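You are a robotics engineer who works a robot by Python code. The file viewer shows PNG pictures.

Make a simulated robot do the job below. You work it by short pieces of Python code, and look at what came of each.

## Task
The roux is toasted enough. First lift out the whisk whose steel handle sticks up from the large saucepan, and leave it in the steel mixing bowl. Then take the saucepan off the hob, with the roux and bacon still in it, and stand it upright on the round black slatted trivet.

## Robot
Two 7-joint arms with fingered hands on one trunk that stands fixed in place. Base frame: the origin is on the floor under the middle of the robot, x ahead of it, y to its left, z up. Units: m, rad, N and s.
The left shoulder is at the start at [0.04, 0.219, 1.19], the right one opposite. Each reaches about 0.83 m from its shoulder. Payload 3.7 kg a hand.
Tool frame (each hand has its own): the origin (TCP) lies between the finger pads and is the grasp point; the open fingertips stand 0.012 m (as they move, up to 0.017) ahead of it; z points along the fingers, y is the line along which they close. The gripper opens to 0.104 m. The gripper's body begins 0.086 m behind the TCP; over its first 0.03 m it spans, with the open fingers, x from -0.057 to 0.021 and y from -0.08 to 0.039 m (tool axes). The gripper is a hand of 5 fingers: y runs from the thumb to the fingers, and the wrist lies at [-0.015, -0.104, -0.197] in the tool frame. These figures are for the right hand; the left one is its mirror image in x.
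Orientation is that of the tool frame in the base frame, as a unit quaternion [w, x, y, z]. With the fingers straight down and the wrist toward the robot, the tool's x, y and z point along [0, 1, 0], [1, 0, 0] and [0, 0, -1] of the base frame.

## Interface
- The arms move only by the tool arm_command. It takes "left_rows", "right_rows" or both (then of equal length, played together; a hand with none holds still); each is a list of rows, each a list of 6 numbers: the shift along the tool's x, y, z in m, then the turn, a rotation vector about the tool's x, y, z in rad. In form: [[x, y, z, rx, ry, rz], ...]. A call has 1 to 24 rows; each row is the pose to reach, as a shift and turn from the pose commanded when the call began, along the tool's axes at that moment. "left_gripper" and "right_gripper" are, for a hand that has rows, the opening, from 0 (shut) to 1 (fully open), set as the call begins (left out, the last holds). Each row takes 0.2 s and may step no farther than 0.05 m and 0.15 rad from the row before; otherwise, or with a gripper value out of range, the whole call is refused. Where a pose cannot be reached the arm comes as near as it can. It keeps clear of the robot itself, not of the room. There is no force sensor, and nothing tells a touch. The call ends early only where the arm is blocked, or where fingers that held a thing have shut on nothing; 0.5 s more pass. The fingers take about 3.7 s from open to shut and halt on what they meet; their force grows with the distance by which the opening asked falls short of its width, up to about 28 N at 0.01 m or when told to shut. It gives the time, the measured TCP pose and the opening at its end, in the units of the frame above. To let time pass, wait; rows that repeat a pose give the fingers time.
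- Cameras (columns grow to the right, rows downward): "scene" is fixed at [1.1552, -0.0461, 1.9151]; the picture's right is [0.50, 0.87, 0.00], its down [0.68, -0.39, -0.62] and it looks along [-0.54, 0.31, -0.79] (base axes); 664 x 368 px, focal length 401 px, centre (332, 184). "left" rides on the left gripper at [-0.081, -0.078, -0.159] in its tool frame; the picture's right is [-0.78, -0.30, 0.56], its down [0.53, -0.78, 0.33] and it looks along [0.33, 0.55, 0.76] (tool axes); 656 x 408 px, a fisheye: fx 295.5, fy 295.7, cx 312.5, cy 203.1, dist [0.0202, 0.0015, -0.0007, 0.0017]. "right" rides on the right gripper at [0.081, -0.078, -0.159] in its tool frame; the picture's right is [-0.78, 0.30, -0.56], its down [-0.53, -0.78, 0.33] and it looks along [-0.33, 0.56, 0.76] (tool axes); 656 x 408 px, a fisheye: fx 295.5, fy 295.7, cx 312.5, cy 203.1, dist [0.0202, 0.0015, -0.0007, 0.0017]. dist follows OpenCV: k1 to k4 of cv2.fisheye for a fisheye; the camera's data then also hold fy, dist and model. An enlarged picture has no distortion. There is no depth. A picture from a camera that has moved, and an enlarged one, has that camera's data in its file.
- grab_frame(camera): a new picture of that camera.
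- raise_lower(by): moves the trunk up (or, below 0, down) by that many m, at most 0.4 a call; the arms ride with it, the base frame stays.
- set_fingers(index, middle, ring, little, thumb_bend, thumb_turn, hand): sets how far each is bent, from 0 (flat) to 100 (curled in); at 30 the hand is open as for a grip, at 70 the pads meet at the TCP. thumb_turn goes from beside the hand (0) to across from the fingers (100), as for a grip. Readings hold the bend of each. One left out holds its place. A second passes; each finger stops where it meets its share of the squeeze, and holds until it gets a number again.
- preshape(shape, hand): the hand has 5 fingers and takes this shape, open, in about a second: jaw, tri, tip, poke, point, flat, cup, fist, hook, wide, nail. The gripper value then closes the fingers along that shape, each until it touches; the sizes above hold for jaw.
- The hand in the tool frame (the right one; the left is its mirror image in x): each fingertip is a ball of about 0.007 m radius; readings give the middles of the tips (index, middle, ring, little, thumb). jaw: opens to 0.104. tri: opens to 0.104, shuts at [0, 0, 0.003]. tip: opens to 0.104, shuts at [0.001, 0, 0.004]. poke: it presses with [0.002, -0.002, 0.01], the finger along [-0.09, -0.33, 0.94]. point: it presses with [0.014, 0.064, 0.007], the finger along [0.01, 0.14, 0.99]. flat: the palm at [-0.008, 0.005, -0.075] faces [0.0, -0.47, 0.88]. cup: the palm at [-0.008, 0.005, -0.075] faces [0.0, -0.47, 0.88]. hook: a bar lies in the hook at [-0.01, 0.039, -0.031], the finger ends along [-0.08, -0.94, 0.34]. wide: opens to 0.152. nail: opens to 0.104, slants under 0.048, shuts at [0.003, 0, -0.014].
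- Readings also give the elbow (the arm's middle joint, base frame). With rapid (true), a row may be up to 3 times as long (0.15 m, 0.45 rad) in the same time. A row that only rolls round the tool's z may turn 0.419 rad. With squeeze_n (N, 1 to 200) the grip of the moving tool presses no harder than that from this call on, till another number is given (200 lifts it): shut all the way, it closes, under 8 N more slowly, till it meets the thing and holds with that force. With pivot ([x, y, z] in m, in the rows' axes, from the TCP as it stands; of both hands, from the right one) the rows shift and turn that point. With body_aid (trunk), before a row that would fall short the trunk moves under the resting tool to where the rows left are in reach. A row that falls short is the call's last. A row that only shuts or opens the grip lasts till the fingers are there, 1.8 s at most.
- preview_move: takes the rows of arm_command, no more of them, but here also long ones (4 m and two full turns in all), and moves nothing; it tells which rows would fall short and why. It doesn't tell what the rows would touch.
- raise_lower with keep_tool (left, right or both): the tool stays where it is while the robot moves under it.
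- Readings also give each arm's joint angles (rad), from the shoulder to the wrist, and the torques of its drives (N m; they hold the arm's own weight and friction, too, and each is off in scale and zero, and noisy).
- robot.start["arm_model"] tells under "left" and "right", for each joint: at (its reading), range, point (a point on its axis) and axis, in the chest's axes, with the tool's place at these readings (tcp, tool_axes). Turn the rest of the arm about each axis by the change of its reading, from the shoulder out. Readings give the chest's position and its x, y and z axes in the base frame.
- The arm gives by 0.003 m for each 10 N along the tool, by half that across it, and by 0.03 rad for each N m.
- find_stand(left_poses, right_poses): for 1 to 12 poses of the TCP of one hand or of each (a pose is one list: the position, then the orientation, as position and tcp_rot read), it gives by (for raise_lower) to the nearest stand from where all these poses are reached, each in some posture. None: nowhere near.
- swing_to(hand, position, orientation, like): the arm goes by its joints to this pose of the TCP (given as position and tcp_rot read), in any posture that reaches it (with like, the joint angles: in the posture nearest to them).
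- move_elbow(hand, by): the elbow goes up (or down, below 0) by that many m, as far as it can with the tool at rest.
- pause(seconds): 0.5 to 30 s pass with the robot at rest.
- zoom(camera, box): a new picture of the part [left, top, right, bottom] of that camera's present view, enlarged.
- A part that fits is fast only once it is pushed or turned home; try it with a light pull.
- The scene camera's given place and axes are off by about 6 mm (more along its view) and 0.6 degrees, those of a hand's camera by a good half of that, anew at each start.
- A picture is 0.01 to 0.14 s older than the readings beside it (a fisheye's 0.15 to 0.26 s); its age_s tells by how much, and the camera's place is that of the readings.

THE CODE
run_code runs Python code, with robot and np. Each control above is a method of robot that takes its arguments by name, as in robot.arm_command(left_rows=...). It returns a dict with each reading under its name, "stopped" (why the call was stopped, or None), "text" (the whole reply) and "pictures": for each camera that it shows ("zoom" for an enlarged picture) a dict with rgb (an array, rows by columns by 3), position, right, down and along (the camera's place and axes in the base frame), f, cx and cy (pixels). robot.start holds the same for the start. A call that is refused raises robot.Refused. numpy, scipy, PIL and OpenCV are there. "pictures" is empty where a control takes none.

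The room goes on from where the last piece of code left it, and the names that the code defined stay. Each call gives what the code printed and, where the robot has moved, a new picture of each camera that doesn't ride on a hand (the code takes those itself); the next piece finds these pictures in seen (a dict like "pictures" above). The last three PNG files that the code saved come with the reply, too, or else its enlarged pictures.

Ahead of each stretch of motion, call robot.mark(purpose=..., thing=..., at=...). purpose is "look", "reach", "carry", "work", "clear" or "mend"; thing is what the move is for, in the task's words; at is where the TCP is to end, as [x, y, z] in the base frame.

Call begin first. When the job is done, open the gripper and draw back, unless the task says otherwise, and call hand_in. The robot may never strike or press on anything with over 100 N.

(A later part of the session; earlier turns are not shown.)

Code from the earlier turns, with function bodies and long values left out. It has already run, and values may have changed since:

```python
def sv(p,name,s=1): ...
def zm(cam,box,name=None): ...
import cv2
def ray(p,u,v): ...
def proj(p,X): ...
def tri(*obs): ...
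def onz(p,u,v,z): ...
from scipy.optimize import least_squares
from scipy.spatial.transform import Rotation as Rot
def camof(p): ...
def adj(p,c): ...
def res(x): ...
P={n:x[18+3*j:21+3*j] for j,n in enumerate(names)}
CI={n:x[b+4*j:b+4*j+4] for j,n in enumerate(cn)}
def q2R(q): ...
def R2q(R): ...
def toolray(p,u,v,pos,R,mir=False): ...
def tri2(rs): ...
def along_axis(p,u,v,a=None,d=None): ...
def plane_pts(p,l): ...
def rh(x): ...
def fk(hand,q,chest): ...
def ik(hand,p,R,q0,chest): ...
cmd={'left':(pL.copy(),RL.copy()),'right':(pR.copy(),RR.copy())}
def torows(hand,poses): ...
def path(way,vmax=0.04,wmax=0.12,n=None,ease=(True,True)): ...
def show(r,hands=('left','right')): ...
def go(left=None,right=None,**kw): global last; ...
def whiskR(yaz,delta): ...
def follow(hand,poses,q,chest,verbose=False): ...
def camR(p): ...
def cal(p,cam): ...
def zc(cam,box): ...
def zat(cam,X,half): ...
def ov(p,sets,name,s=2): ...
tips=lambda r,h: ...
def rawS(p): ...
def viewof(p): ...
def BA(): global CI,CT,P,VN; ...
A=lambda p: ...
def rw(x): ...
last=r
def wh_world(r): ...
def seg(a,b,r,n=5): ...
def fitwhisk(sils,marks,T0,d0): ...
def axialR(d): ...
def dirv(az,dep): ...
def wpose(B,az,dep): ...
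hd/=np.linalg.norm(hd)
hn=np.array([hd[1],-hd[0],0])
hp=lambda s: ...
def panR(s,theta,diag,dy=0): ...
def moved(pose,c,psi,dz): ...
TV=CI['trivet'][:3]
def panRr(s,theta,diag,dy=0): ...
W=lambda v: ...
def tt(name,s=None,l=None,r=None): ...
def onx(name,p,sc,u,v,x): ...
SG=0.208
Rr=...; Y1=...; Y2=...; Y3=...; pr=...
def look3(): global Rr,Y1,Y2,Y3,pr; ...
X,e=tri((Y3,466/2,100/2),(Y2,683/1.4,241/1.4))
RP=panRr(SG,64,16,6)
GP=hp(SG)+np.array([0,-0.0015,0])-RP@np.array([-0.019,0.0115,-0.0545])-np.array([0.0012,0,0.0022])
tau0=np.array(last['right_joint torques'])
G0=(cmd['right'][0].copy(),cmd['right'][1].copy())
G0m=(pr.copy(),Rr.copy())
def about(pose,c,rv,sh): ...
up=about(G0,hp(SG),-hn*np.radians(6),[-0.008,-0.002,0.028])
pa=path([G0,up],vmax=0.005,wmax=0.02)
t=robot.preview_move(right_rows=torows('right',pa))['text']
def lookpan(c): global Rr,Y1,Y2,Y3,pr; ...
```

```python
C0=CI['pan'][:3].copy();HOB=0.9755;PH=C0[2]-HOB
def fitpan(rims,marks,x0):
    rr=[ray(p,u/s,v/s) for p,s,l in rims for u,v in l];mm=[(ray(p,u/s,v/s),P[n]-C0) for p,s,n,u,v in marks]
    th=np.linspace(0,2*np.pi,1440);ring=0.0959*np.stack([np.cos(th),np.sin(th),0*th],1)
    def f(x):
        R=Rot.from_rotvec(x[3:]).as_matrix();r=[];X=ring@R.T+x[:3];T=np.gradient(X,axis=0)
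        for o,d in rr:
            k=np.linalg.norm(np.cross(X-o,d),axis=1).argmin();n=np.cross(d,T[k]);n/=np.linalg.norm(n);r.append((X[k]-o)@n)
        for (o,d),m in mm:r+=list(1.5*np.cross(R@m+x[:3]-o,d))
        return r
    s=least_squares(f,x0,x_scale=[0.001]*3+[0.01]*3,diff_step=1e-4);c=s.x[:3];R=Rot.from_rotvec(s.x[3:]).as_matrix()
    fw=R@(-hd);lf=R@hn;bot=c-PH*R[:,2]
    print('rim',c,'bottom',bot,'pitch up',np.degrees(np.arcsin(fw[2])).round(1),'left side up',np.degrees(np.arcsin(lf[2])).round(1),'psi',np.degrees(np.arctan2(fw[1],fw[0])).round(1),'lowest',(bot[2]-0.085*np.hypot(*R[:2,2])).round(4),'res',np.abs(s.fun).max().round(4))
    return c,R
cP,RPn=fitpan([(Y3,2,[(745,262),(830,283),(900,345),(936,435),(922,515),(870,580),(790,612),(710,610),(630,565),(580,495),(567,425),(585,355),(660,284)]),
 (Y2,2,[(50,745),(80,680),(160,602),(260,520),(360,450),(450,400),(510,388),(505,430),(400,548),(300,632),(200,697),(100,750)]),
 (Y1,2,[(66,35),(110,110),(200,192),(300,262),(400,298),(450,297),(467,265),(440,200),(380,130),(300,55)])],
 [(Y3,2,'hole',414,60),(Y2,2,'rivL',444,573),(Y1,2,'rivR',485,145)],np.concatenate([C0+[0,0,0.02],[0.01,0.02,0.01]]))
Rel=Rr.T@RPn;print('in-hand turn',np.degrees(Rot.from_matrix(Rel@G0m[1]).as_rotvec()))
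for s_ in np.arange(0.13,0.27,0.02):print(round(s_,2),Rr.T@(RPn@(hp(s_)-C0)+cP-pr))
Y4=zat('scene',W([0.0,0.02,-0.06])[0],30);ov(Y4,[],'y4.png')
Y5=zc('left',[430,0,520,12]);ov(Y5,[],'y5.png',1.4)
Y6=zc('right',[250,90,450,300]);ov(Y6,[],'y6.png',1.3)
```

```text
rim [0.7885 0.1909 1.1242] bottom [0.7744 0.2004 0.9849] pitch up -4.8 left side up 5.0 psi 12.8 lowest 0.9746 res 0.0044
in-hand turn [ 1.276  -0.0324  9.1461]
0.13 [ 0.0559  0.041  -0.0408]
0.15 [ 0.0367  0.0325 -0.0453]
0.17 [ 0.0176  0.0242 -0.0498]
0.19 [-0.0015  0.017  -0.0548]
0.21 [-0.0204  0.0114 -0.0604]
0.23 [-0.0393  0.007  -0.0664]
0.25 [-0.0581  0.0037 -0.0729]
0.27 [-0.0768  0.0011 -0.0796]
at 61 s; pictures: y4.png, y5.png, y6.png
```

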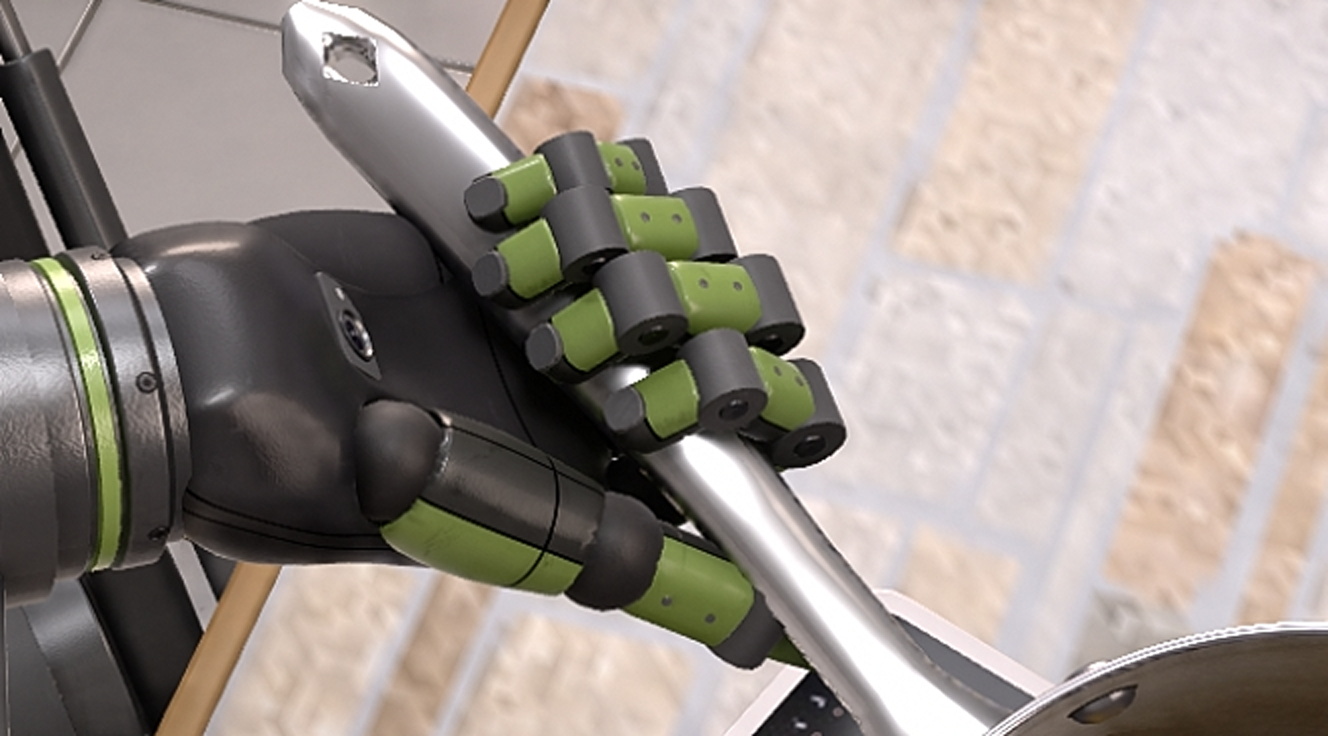

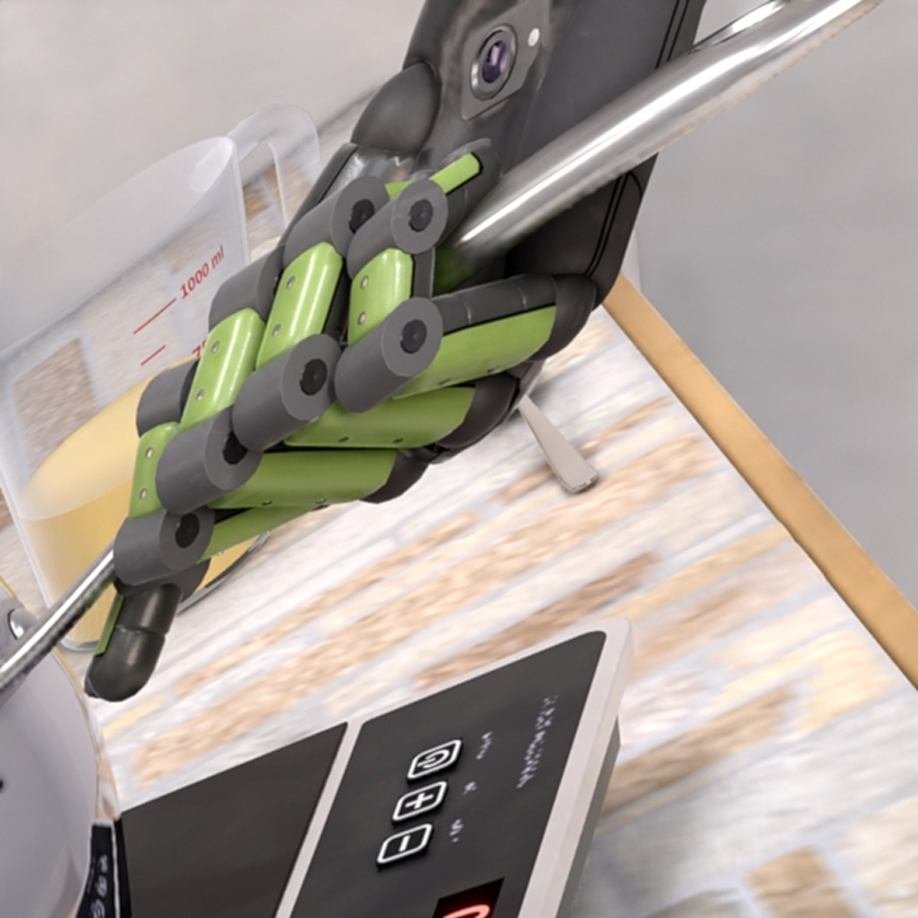

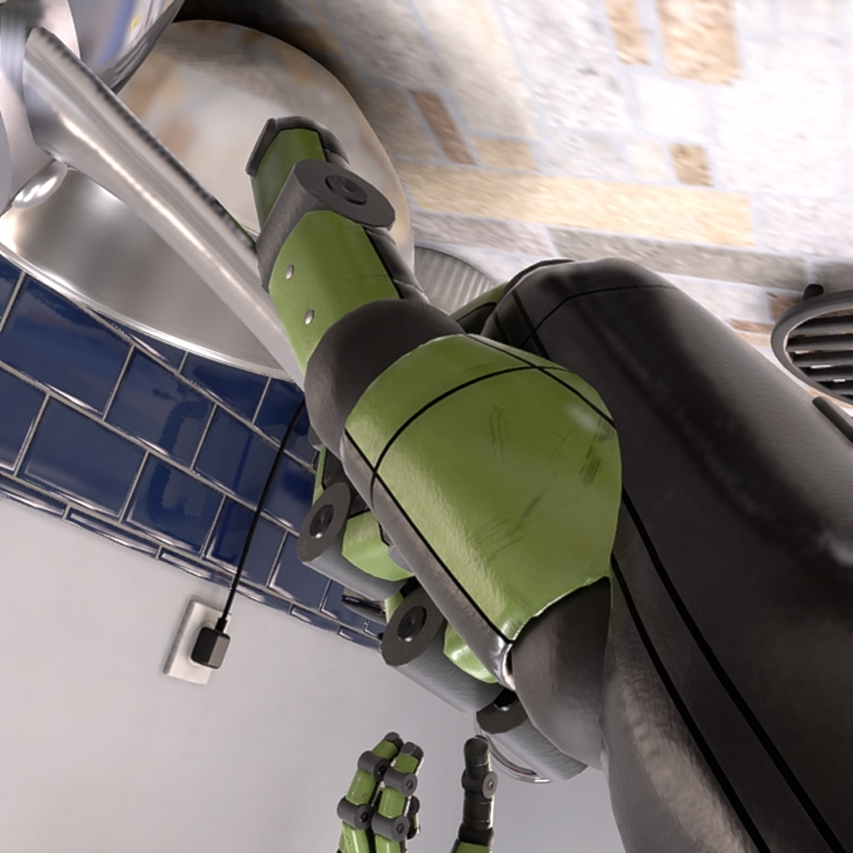

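```python
def levelrv(R):
    k=np.cross(R[:,2],[0,0,1]);n=np.linalg.norm(k);return k/n*np.arcsin(n)
hc=W([-0.02,0.011,-0.06])[0]
up=about(cmd['right'],hc,levelrv(RPn)-hn*np.radians(2),[-0.012,-0.002,0.015])
pa=path([cmd['right'],up],vmax=0.006,wmax=0.03)
t=robot.preview_move(right_rows=torows('right',pa))['text'];print(len(pa),t)
if 'fall short' not in t:
    robot.mark(purpose='carry',thing='saucepan',at=[float(v) for v in up[0]])
    go(right=pa);print(np.array(last['right_joint torques'])-tau0)
    lookpan(np.array([0.70,0.17,1.10]))
```

```text
8 every row is in reach
right fingertips at the last pose, as now bent (base frame): [[0.603, 0.14, 1.181], [0.585, 0.134, 1.184], [0.566, 0.131, 1.187], [0.551, 0.134, 1.187], [0.643, 0.159, 1.137]]
t 63.7 stopped None chest [0.0047, 0.0048, 1.1901]
right [0.6001, 0.1916, 1.2053] err [-0.001   0.0009  0.0022] [ 0.    -0.    -0.002] w 0.0001 hook [98.0, 100.0, 100.0, 100.0, 77.0, 9.0]
  q [1.539, 0.152, -1.353, 1.082, -0.846, 0.661, -0.901] tau [29.55, 0.55, 12.97, 2.26, -0.27, -3.26, -2.54] elbow [0.3569, -0.2485, 1.1851]
  tips [[0.0074, 0.0046, -0.0561], [-0.0095, -0.0026, -0.0625], [-0.0268, -0.0086, -0.0679], [-0.0434, -0.0089, -0.0669], [0.0429, 0.0563, -0.0491]]
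[ 7.47  0.51  6.19  0.04 -1.41 -2.51 -2.36]
at 65 s; pictures: scene, y3.png, y2.png, y1.png
```

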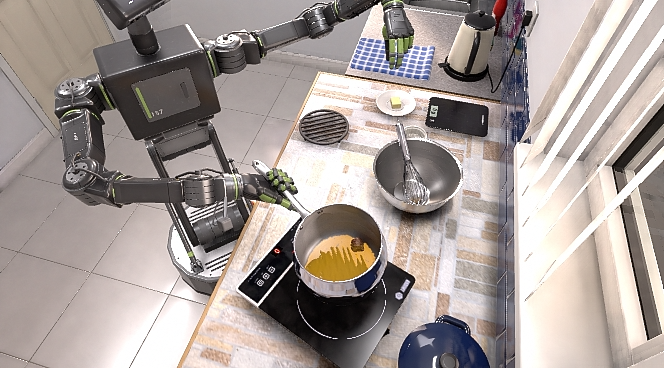

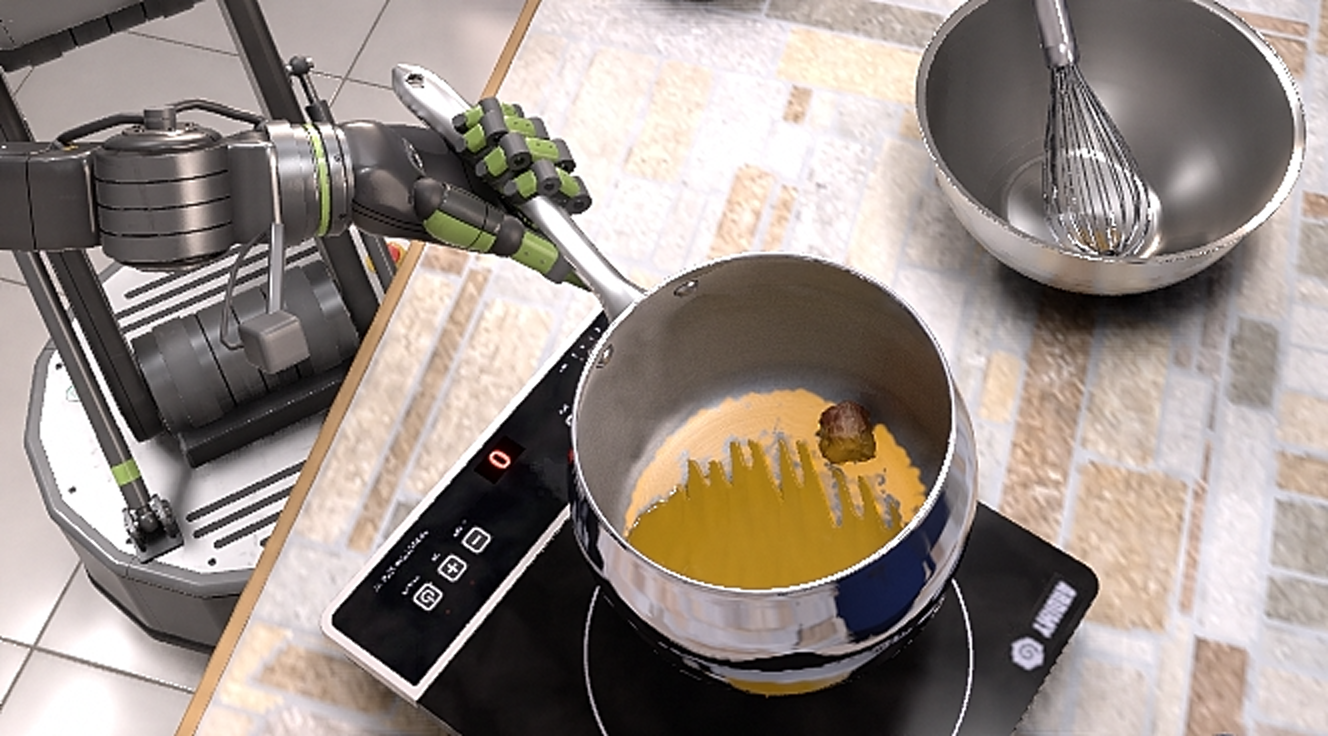

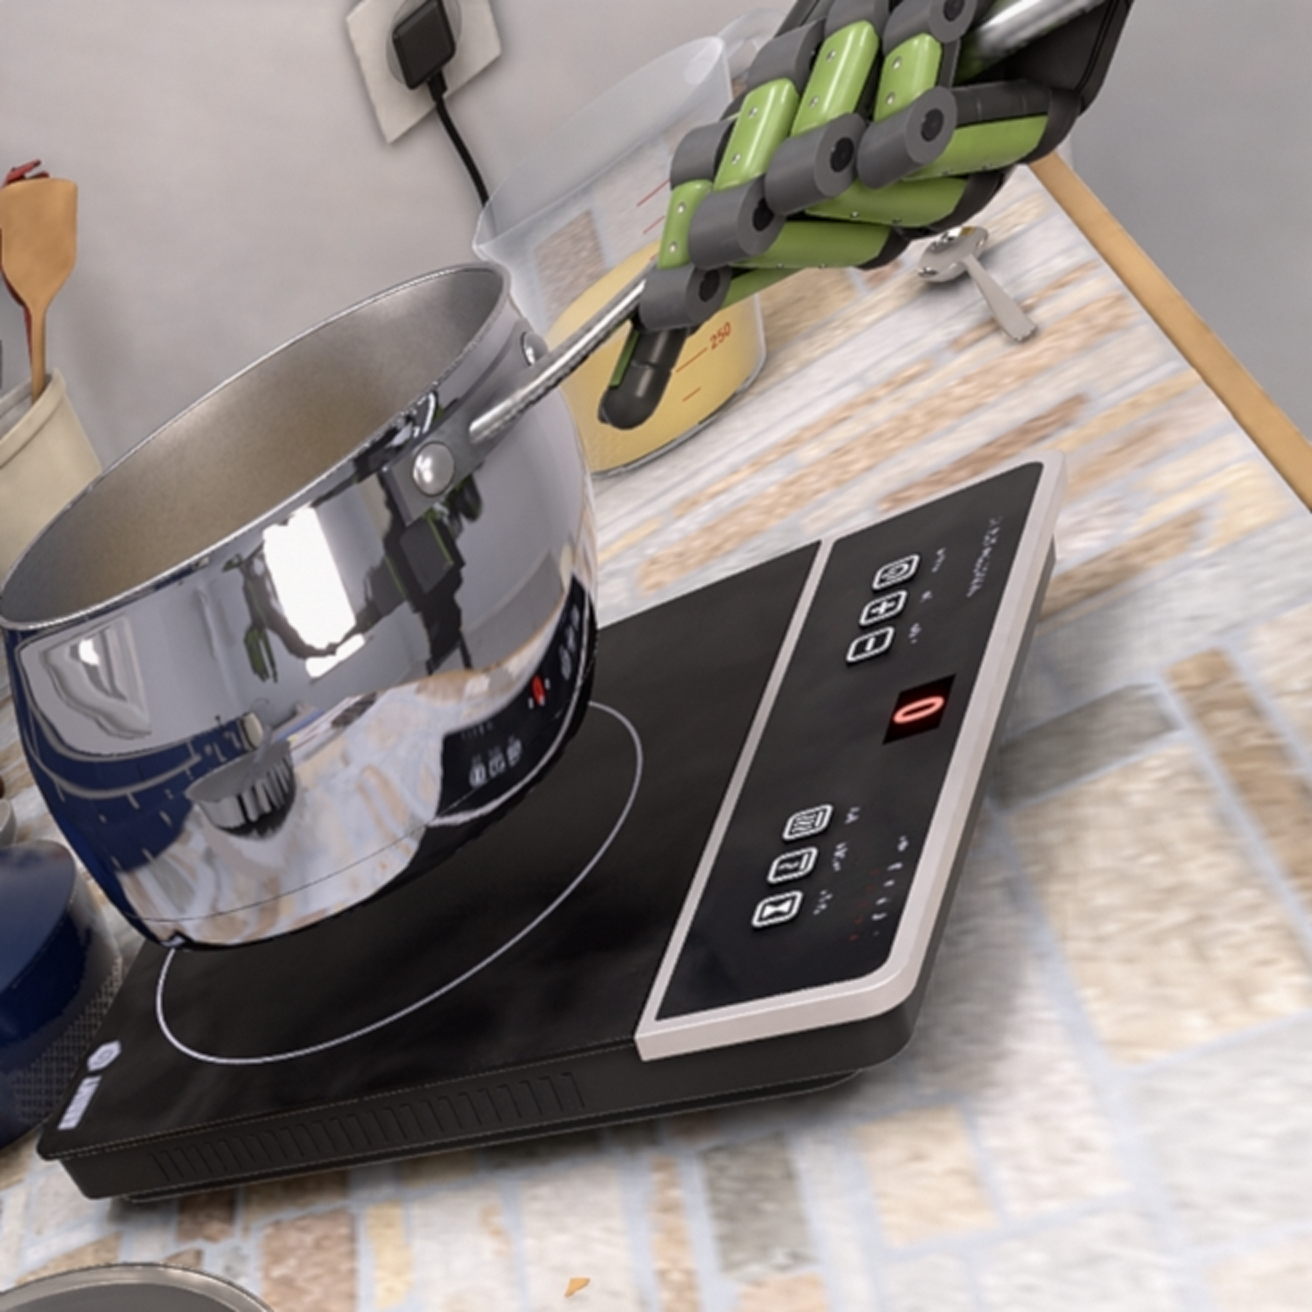

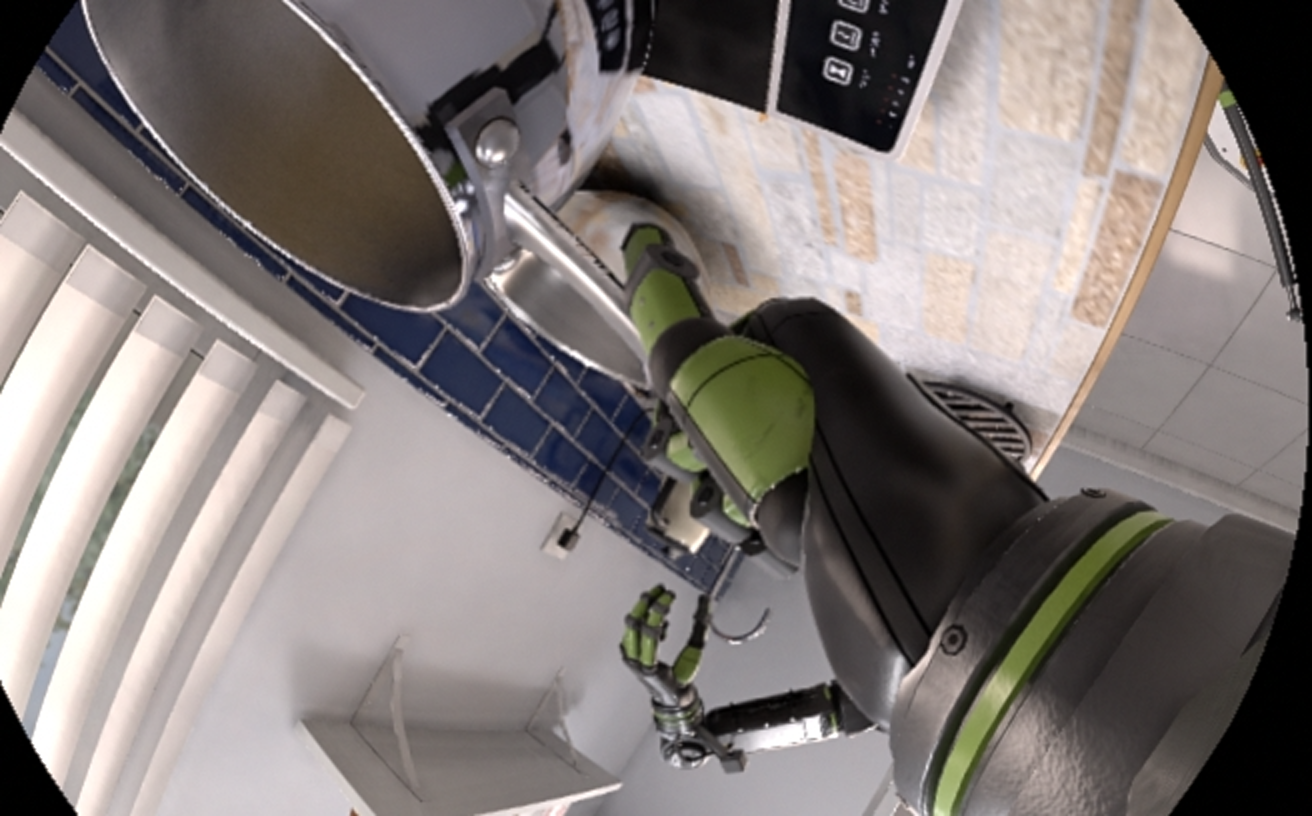

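```python
Ya=Y1
cP,RPn=fitpan([(Y3,2,[(765,252),(850,273),(920,330),(953,420),(940,495),(895,553),(820,589),(740,594),(660,568),(600,510),(573,420),(592,345),(670,274)]),
 (Y2,2,[(2,605),(50,528),(130,450),(230,372),(340,305),(440,267),(500,268),(495,320),(390,420),(290,500),(190,570),(50,630)]),
 (Y1,2,[(87,20),(125,100),(200,190),(300,267),(400,308),(450,305),(472,265),(450,195),(395,110),(320,30)])],
 [(Y3,2,'hole',417,80),(Y2,2,'rivL',432,469),(Y1,2,'rivR',497,143)],np.concatenate([C0+[-0.02,0,0.05],[0.01,0.02,0.01]]))
print('in-hand turn',np.degrees(Rot.from_matrix(Rr.T@RPn@G0m[1]).as_rotvec()))
for s_ in np.arange(0.13,0.27,0.02):print(round(s_,2),Rr.T@(RPn@(hp(s_)-C0)+cP-pr))
def creep():
    f=robot.grab_frame(camera='right')['pictures']['right'];a=cv2.cvtColor(Ya['rgb'].astype('uint8'),cv2.COLOR_RGB2GRAY);b=cv2.cvtColor(f['rgb'].astype('uint8'),cv2.COLOR_RGB2GRAY)
    a=cv2.resize(a,None,fx=4,fy=4);b=cv2.resize(b,None,fx=4,fy=4)
    m=cv2.matchTemplate(b[:600,700:1300],a[220:420,930:1050],cv2.TM_CCOEFF_NORMED);_,v,_,l=cv2.minMaxLoc(m);print('rivet shift px',(l[0]+700-930)/4,(l[1]-220)/4,round(v,2));return f
f=creep();sv(f,'y1.png',2)
Y4=zat('scene',np.array([0.70,0.17,1.10]),85);ov(Y4,[],'y4.png')
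Y5=zat('scene',W([0.0,0.02,-0.06])[0],30);ov(Y5,[],'y5.png')
```

```text
rim [0.7788 0.1892 1.1702] bottom [0.7824 0.2009 1.0304] pitch up 2.5 left side up 4.3 psi 13.2 lowest 1.023 res 0.0042
in-hand turn [ 5.1943  0.6718 13.413 ]
0.13 [ 0.0555  0.0397 -0.0408]
0.15 [ 0.037   0.0301 -0.0456]
0.17 [ 0.0184  0.0207 -0.0504]
0.19 [-0.0002  0.0125 -0.0556]
0.21 [-0.0188  0.0058 -0.0613]
0.23 [-0.0373  0.0004 -0.0673]
0.25 [-0.0559 -0.0039 -0.0737]
0.27 [-0.0745 -0.0074 -0.0803]
rivet shift px 0.0 0.0 1.0
at 65 s; pictures: y1.png, y4.png, y5.png
```

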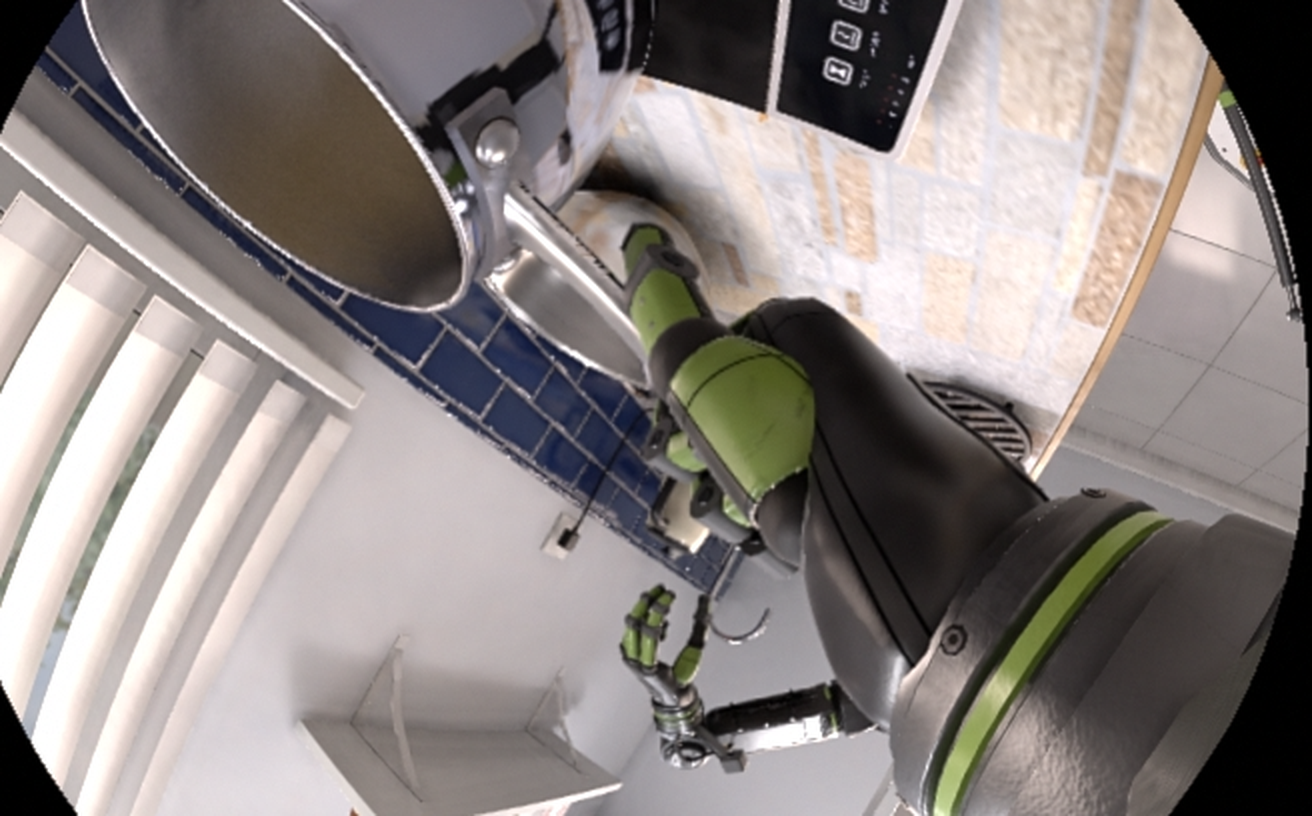

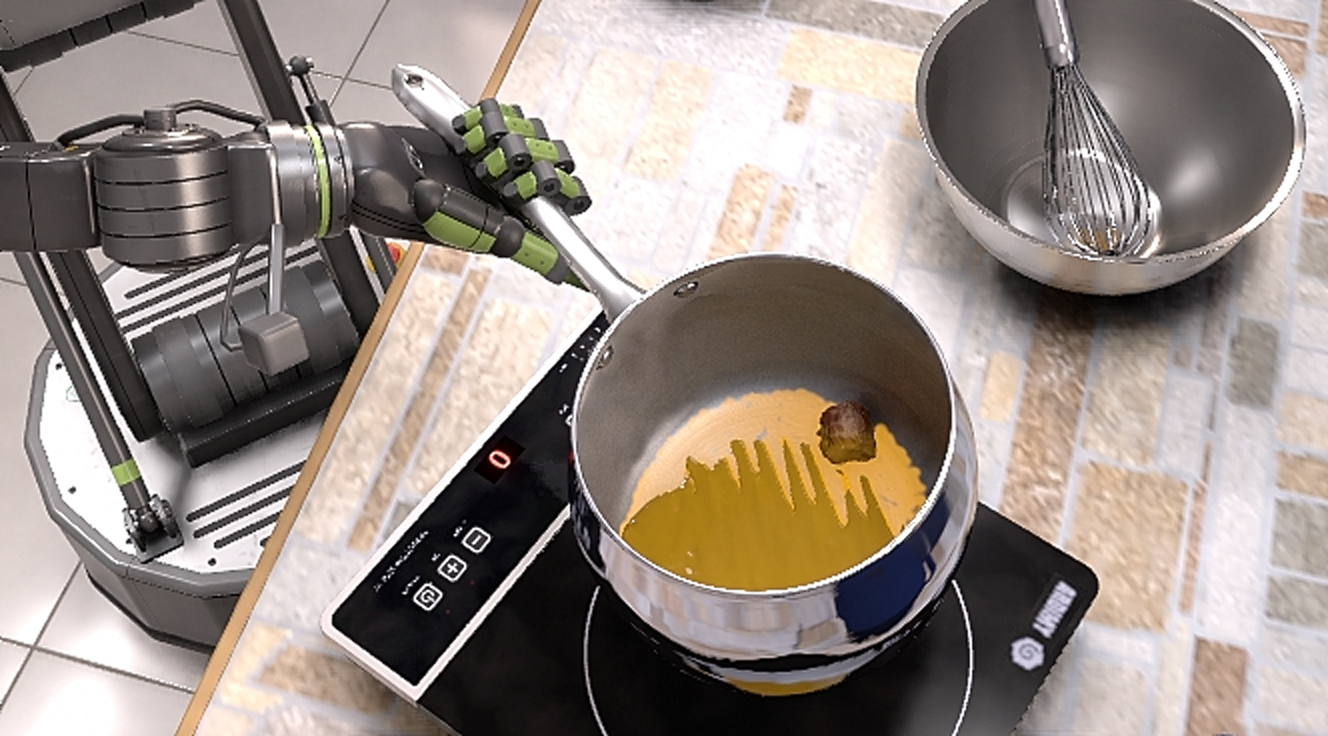

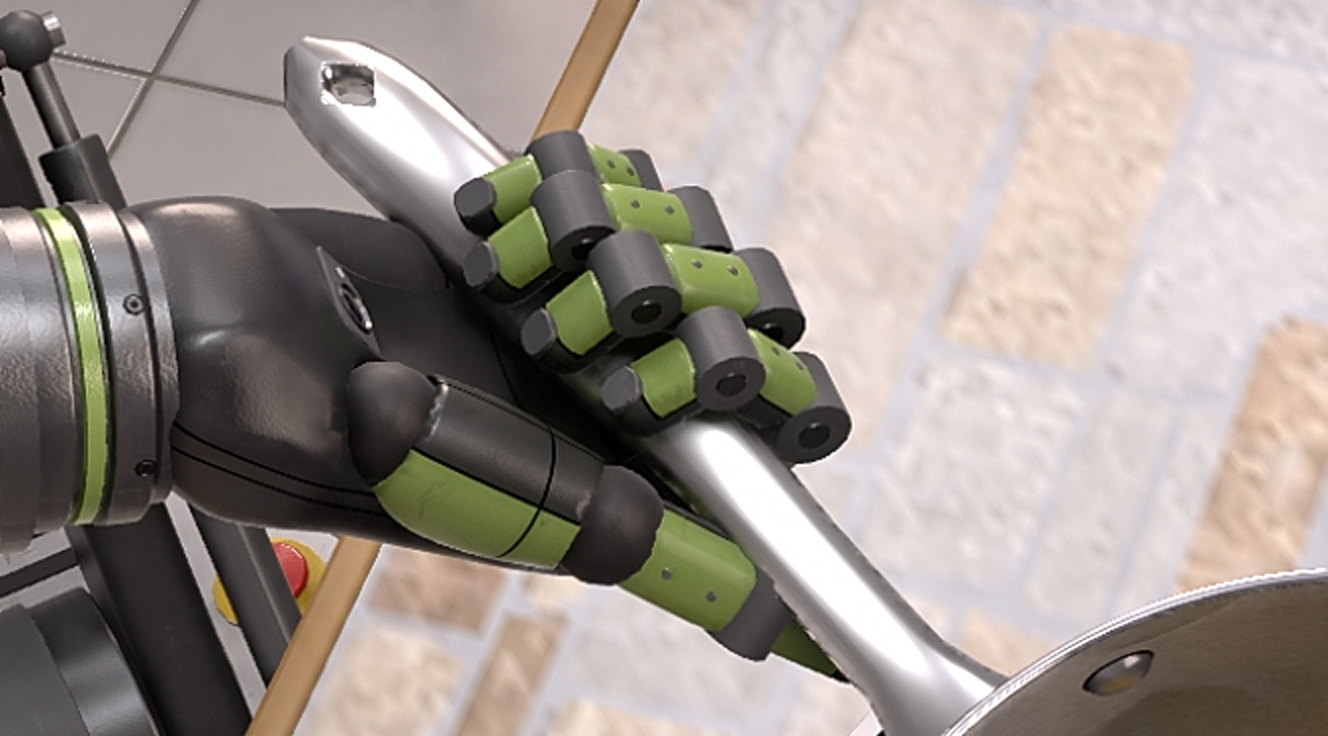

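```python
botP=cP-PH*RPn[:,2]
relp=RPn.T@(cmd['right'][0]-botP);relR=RPn.T@cmd['right'][1]
tcp=lambda b,R:(np.array(b)+R@relp,R@relR)
psi0=np.degrees(np.arctan2(-hd[1],-hd[0]))
def Rpan(psi,pitch=0,roll=0):return Rot.from_euler('z',psi-psi0,degrees=True).as_matrix()@Rot.from_rotvec(-hn*np.radians(pitch)-hd*np.radians(roll)).as_matrix()
way=[(botP,RPn),([0.66,0.205,1.03],Rpan(23,1.5,3.5)),([0.50,0.255,1.028],Rpan(43,1,2.5)),([0.34,0.36,1.008],Rpan(67,0.5,2)),([TV[0],TV[1],0.975],Rpan(86,0.5,2))]
pp=path(way,n=24);pa=[tcp(*w) for w in pp]
follow('right',pa[1::2]+[tcp([TV[0],TV[1],0.93],Rpan(86,-12,2))],np.array(last['right_joint angles']),np.array(last['chest position']),True)
t=robot.preview_move(right_rows=torows('right',pa))['text'];print(len(pa),t)
print(robot.preview_move(right_rows=torows('right',pa[1::2]+[tcp([TV[0],TV[1],0.93],Rpan(86,0,2)),moved(G0,TV,86,TV[2]-HOB)]))['text'])
```

```text
[0.576 0.185 1.204] [ 1.53  0.21 -1.36  1.2  -0.85  0.65 -0.88] 0.0 elb [ 0.36 -0.26  1.18] wr [ 0.54 -0.03  1.23]
[0.523 0.173 1.205] [ 1.54  0.32 -1.39  1.42 -0.85  0.63 -0.82] 0.0 elb [ 0.35 -0.3   1.18] wr [ 0.5  -0.05  1.23]
[0.469 0.164 1.205] [ 1.54  0.39 -1.39  1.6  -0.84  0.63 -0.79] 0.0 elb [ 0.34 -0.32  1.18] wr [ 0.47 -0.06  1.23]
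[0.419 0.158 1.206] [ 1.52  0.43 -1.36  1.71 -0.81  0.69 -0.82] 0.0 elb [ 0.34 -0.33  1.18] wr [ 0.44 -0.06  1.24]
[0.372 0.16  1.205] [ 1.51  0.43 -1.34  1.78 -0.78  0.74 -0.84] 0.0 elb [ 0.34 -0.33  1.18] wr [ 0.42 -0.06  1.24]
[0.33  0.167 1.203] [ 1.49  0.39 -1.33  1.82 -0.75  0.79 -0.87] 0.0 elb [ 0.34 -0.32  1.17] wr [ 0.41 -0.04  1.24]
[0.294 0.18  1.199] [ 1.47  0.32 -1.32  1.81 -0.72  0.85 -0.92] 0.0 elb [ 0.35 -0.3   1.17] wr [ 0.4  -0.02  1.23]
[0.262 0.197 1.193] [ 1.46  0.22 -1.32  1.77 -0.7   0.91 -0.97] 0.0 elb [ 0.36 -0.27  1.16] wr [0.39 0.02 1.23]
[0.234 0.219 1.184] [ 1.44  0.1  -1.33  1.69 -0.69  0.99 -1.03] 0.0 elb [ 0.36 -0.23  1.15] wr [0.38 0.06 1.22]
[0.21  0.244 1.172] [ 1.41 -0.04 -1.35  1.56 -0.67  1.09 -1.12] 0.0 elb [ 0.36 -0.18  1.15] wr [0.38 0.1  1.21]
[0.189 0.27  1.159] [ 1.39 -0.19 -1.37  1.39 -0.65  1.2  -1.21] 0.0 elb [ 0.35 -0.14  1.14] wr [0.38 0.15 1.19]
[0.18  0.283 1.153] [ 1.38 -0.27 -1.37  1.3  -0.65  1.26 -1.26] 0.0 elb [ 0.34 -0.11  1.14] wr [0.37 0.18 1.19]
[0.184 0.326 1.141] [ 1.58 -0.4  -1.57  1.08 -0.39  1.3  -1.24] 0.0092 elb [ 0.33 -0.07  1.19] wr [0.37 0.22 1.2 ]
24 every row is in reach
right fingertips at the last pose, as now bent (base frame): [[0.231, 0.269, 1.131], [0.232, 0.25, 1.137], [0.23, 0.231, 1.14], [0.223, 0.217, 1.141], [0.226, 0.311, 1.085]]
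every row is in reach
right fingertips at the last pose, as now bent (base frame): [[0.233, 0.269, 1.086], [0.236, 0.251, 1.095], [0.235, 0.232, 1.101], [0.23, 0.219, 1.106], [0.218, 0.301, 1.035]]
at 65 s; pictures: scene
```

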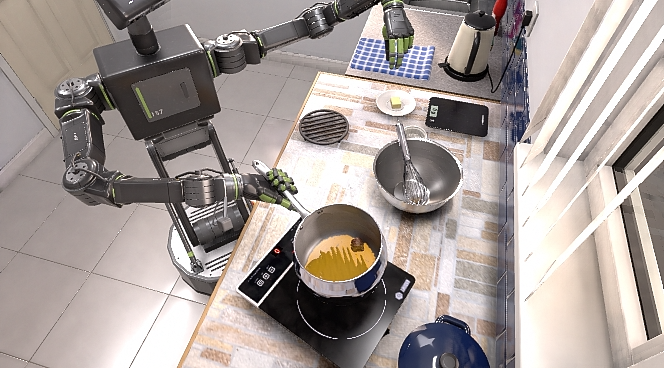

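```python
PSI=84
way[-1]=([TV[0],TV[1],0.972],Rpan(PSI,0.5,2));way[-2]=([0.34,0.36,1.008],Rpan(66,0.5,2))
pa=[tcp(*w) for w in path(way,n=24)]
t=robot.preview_move(right_rows=torows('right',pa))['text']
if 'fall short' not in t:
    robot.mark(purpose='carry',thing='saucepan',at=[float(v) for v in moved(G0,TV,PSI,TV[2]-HOB)[0]])
    go(right=pa)
    pr=np.array(last['right_position']);Rr=q2R(last['right_tcp_rot'])
    Y1=cal(creep(),'right');ov(Y1,[],'y1.png',2)
    Y3=zat('scene',np.array([0.23,0.38,1.06]),58);ov(Y3,[],'y3.png')
    Y2=cal(robot.grab_frame(camera='left')['pictures']['left'],'left');ov(Y2,[],'y2.png',2)
```

```text
t 70.1 stopped None chest [0.0031, 0.0051, 1.1886]
right [0.1742, 0.285, 1.1513] err [-0.0002 -0.0003  0.0018] [-0.011 -0.006 -0.009] w 0.0001 hook [98.0, 100.0, 100.0, 100.0, 77.0, 10.0]
  q [1.518, -0.227, -1.51, 1.363, -0.464, 1.124, -1.332] tau [17.12, 0.07, 13.71, 1.28, 2.63, -1.86, -2.45] elbow [0.3423, -0.1292, 1.1736]
  tips [[0.0074, 0.0046, -0.0561], [-0.0095, -0.003, -0.0635], [-0.0266, -0.0085, -0.0684], [-0.0419, -0.0089, -0.0671], [0.0424, 0.0562, -0.0492]]
rivet shift px 15.5 24.75 0.63
at 71 s; pictures: scene, y1.png, y3.png, y2.png
```

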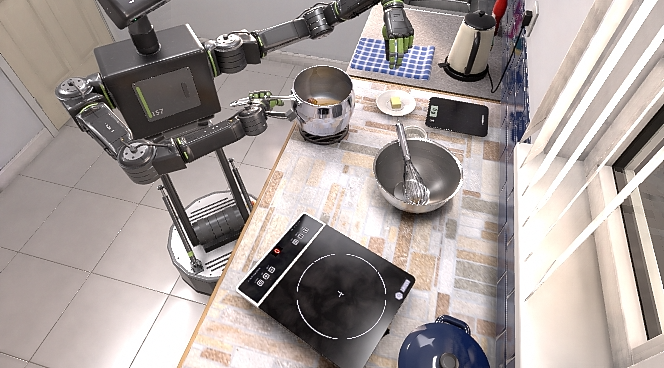

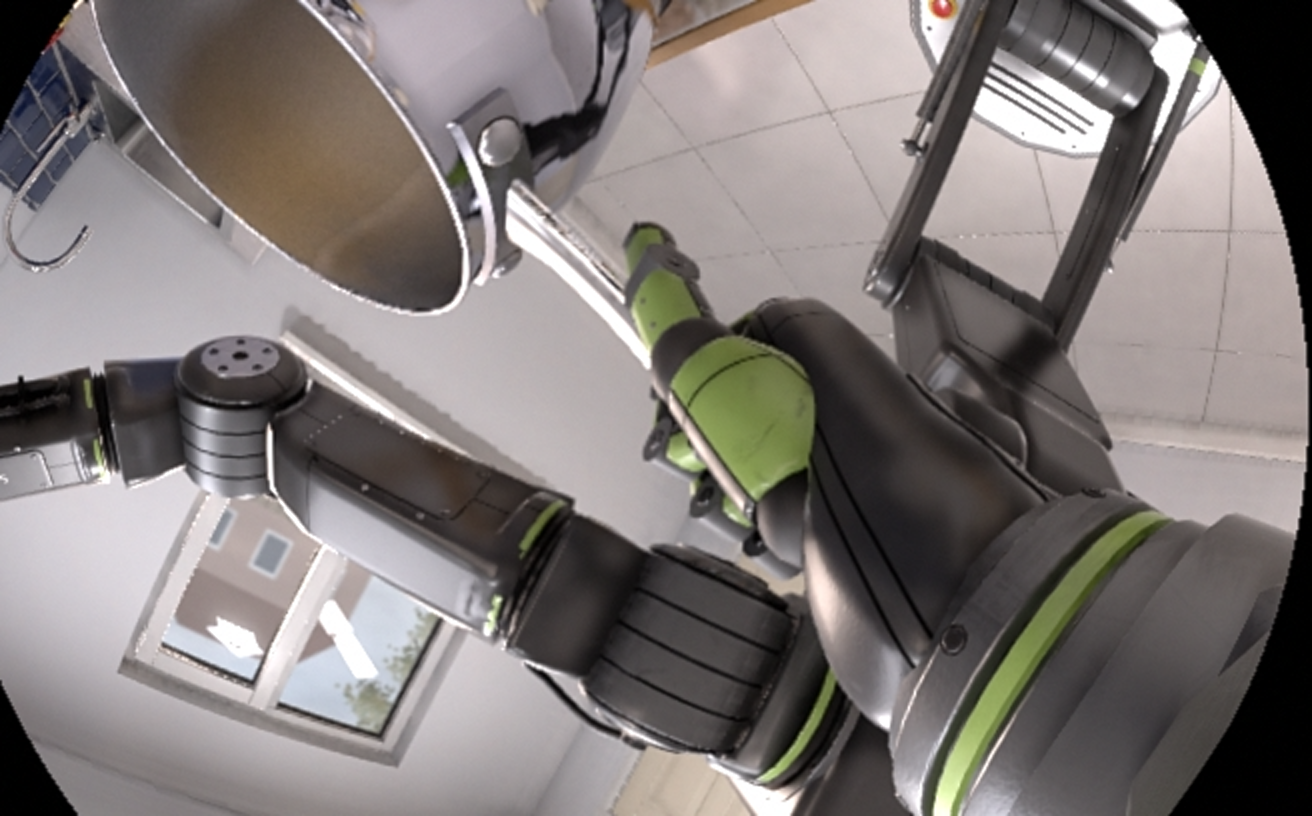

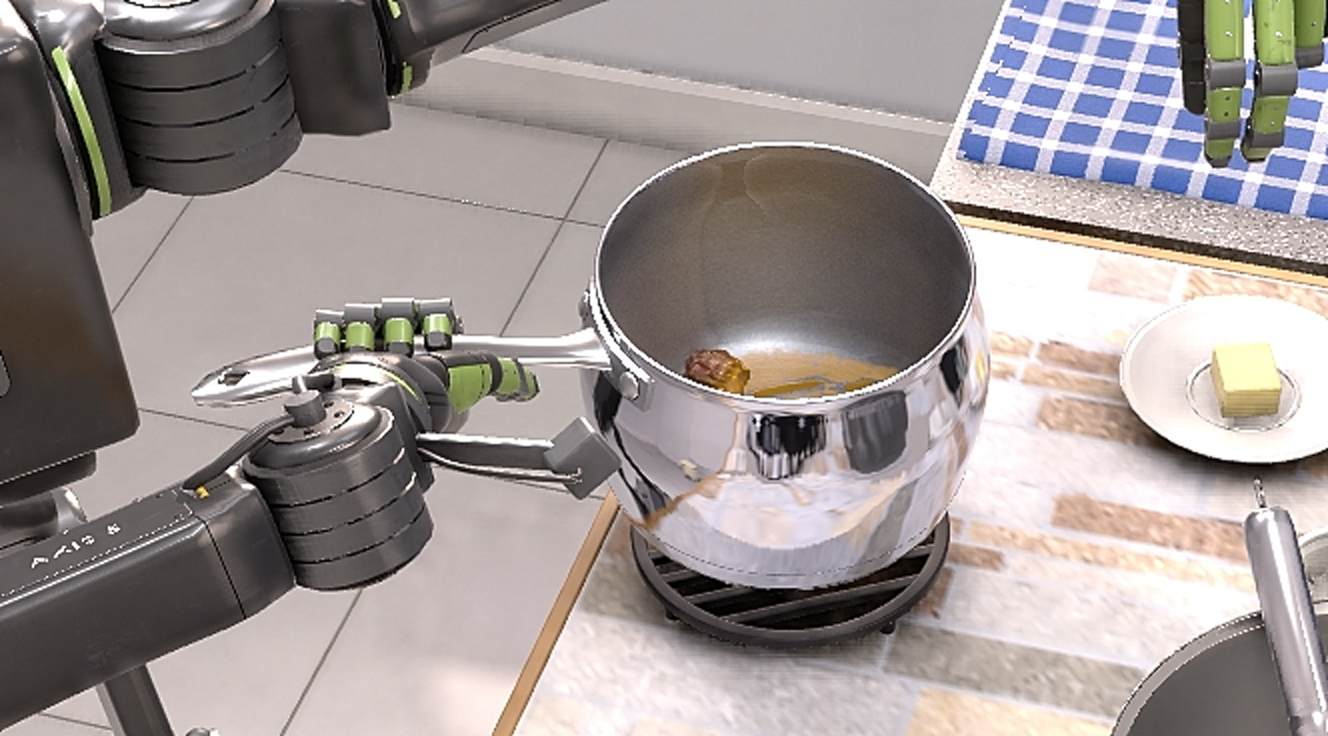

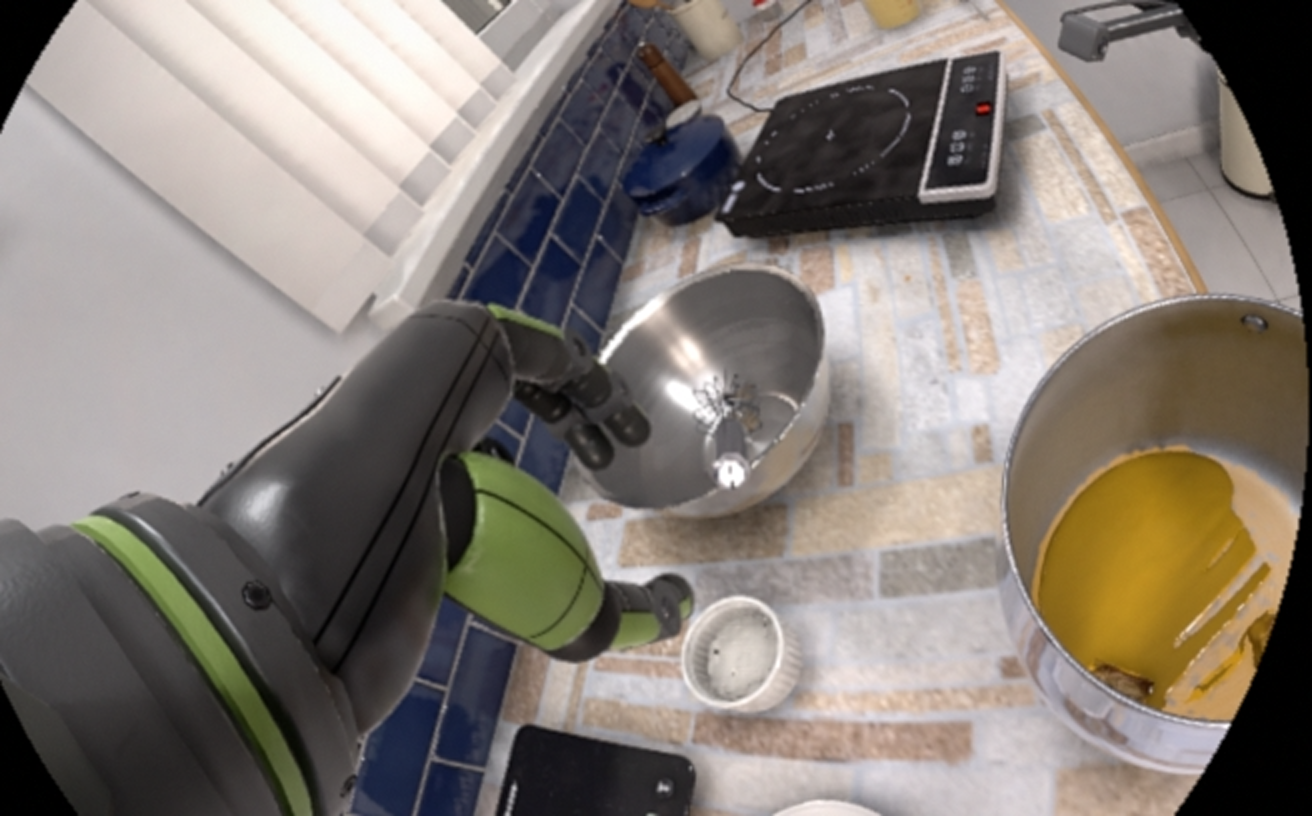

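```python
rims_=[(Y3,2,[(790,141),(860,151),(930,187),(970,240),(976,285),(955,338),(905,378),(840,401),(770,404),(700,391),(640,355),(603,310),(595,260),(620,203),(690,157)]),
 (Y2,2,[(1290,306),(1210,293),(1130,309),(1060,358),(1016,430),(1001,500),(1008,570),(1040,635),(1100,690),(1170,718),(1220,724)]),
 (Y1,2,[(94,20),(130,100),(203,190),(300,267),(400,311),(450,309),(472,265),(455,195),(400,105),(330,27)])]
marks_=[(Y3,2,'hole',233,379),(Y3,2,'rivR',630,385),(Y1,2,'rivR',500,142)]
x0=np.concatenate([[TV[0],TV[1],1.11],Rot.from_matrix(Rpan(PSI,1,2)).as_rotvec()])
cP,RPn=fitpan(rims_,marks_,x0)
c2,R2_=fitpan(rims_[:2],marks_[:2],x0)
th=np.linspace(0,2*np.pi,37);cir=lambda c,r,R=np.eye(3):np.stack([r*np.cos(th),r*np.sin(th),0*th],1)@R.T+c
ov(Y3,[cir(TV,0.0887),cir(c2-PH*R2_[:,2],0.085,R2_),cir(c2,0.096,R2_)],'y3.png')
```

```text
rim [0.2369 0.4507 1.112 ] bottom [0.2275 0.4515 0.9719] pitch up -0.0 left side up 3.8 psi 84.7 lowest 0.9662 res 0.0038
rim [0.2374 0.4505 1.115 ] bottom [0.226  0.4519 0.9751] pitch up 0.2 left side up 4.7 psi 84.8 lowest 0.9682 res 0.0016
at 71 s; pictures: y3.png
```

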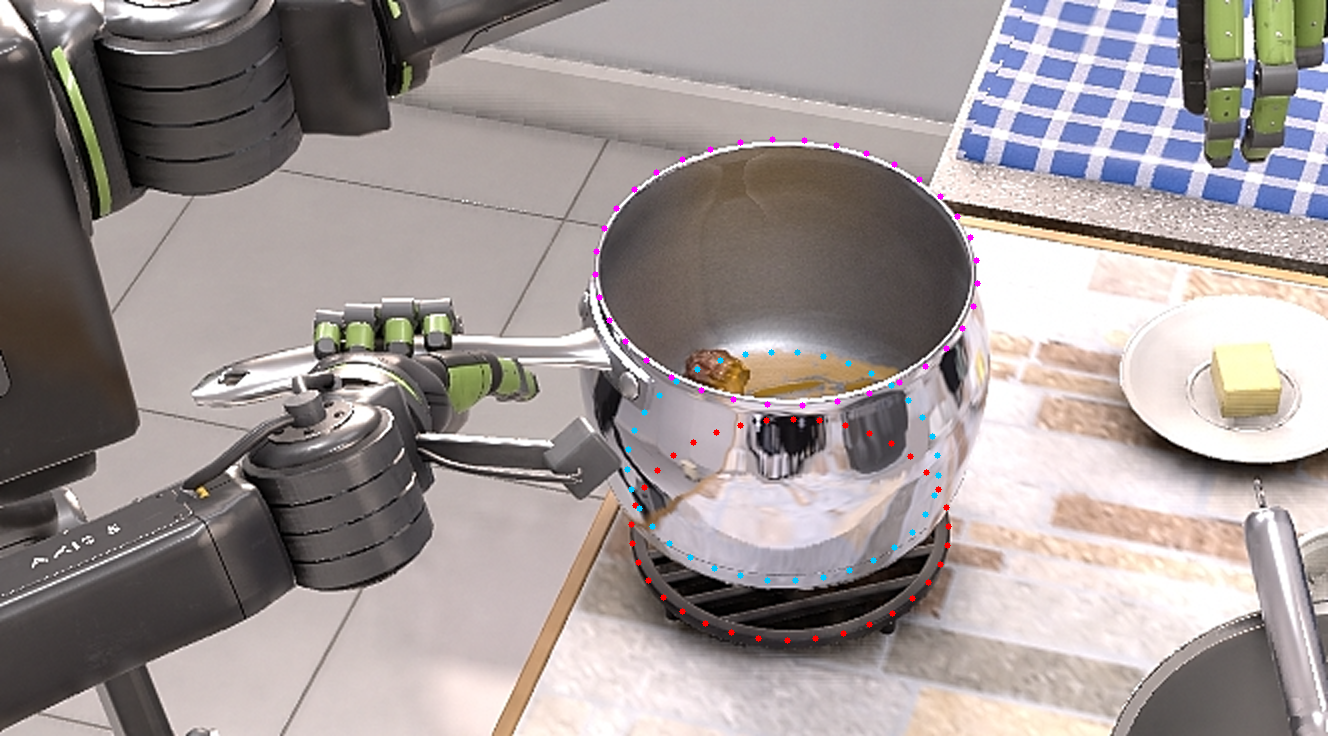

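```python
botP=np.array([0.2268,0.4517,0.9725]);lv=(levelrv(RPn)+levelrv(R2_))/2
sh=np.array([TV[0]+0.002,TV[1],TV[2]])-botP
a1=about(cmd['right'],botP,lv,sh+[0,0,0.012]);a2=about(cmd['right'],botP,lv,sh)
lf=Rpan(84.7)@hn;hc=a2[0]+a2[1]@np.array([-0.01,0.009,-0.058])
a3=about(a2,hc,lf*np.radians(6),[0,0,-0.002])
pa=path([cmd['right'],a1],n=6,ease=(True,False))+path([a1,a2],n=4,ease=(False,True))+path([a2,a3],n=4,ease=(False,False))
t=robot.preview_move(right_rows=torows('right',pa))['text'];print(t[:100])
if 'fall short' not in t:
    go(right=pa)
    pr=np.array(last['right_position']);Rr=q2R(last['right_tcp_rot'])
    Y1=cal(robot.grab_frame(camera='right')['pictures']['right'],'right');ov(Y1,[],'y1.png',2)
    Y3=zat('scene',np.array([0.23,0.38,1.06]),58);ov(Y3,[cir(TV,0.0887),cir(TV+[0,0,PH],0.096)],'y3.png')
    Y2=cal(robot.grab_frame(camera='left')['pictures']['left'],'left');ov(Y2,[cir(TV+[0,0,PH],0.096)],'y2.png',2)
```

```text
every row is in reach
right fingertips at the last pose, as now bent (base frame): [[0.22, 0.272, 1.
t 74.1 stopped None chest [0.0009, 0.0044, 1.1891]
right [0.1676, 0.2907, 1.1073] err [-0.0003  0.0004  0.0066] [ 0.048 -0.012 -0.005] w 0.0001 hook [99.0, 100.0, 100.0, 100.0, 77.0, 10.0]
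  q [1.499, -0.257, -1.581, 1.347, -0.532, 1.107, -1.337] tau [14.94, 0.0, 9.23, 0.82, 1.36, -1.21, -0.75] elbow [0.3403, -0.1201, 1.1683]
  tips [[0.0086, 0.0042, -0.0567], [-0.0095, -0.003, -0.0635], [-0.0266, -0.0085, -0.0684], [-0.043, -0.008, -0.0682], [0.0439, 0.0538, -0.0465]]
at 74 s; pictures: scene, y1.png, y3.png, y2.png
```

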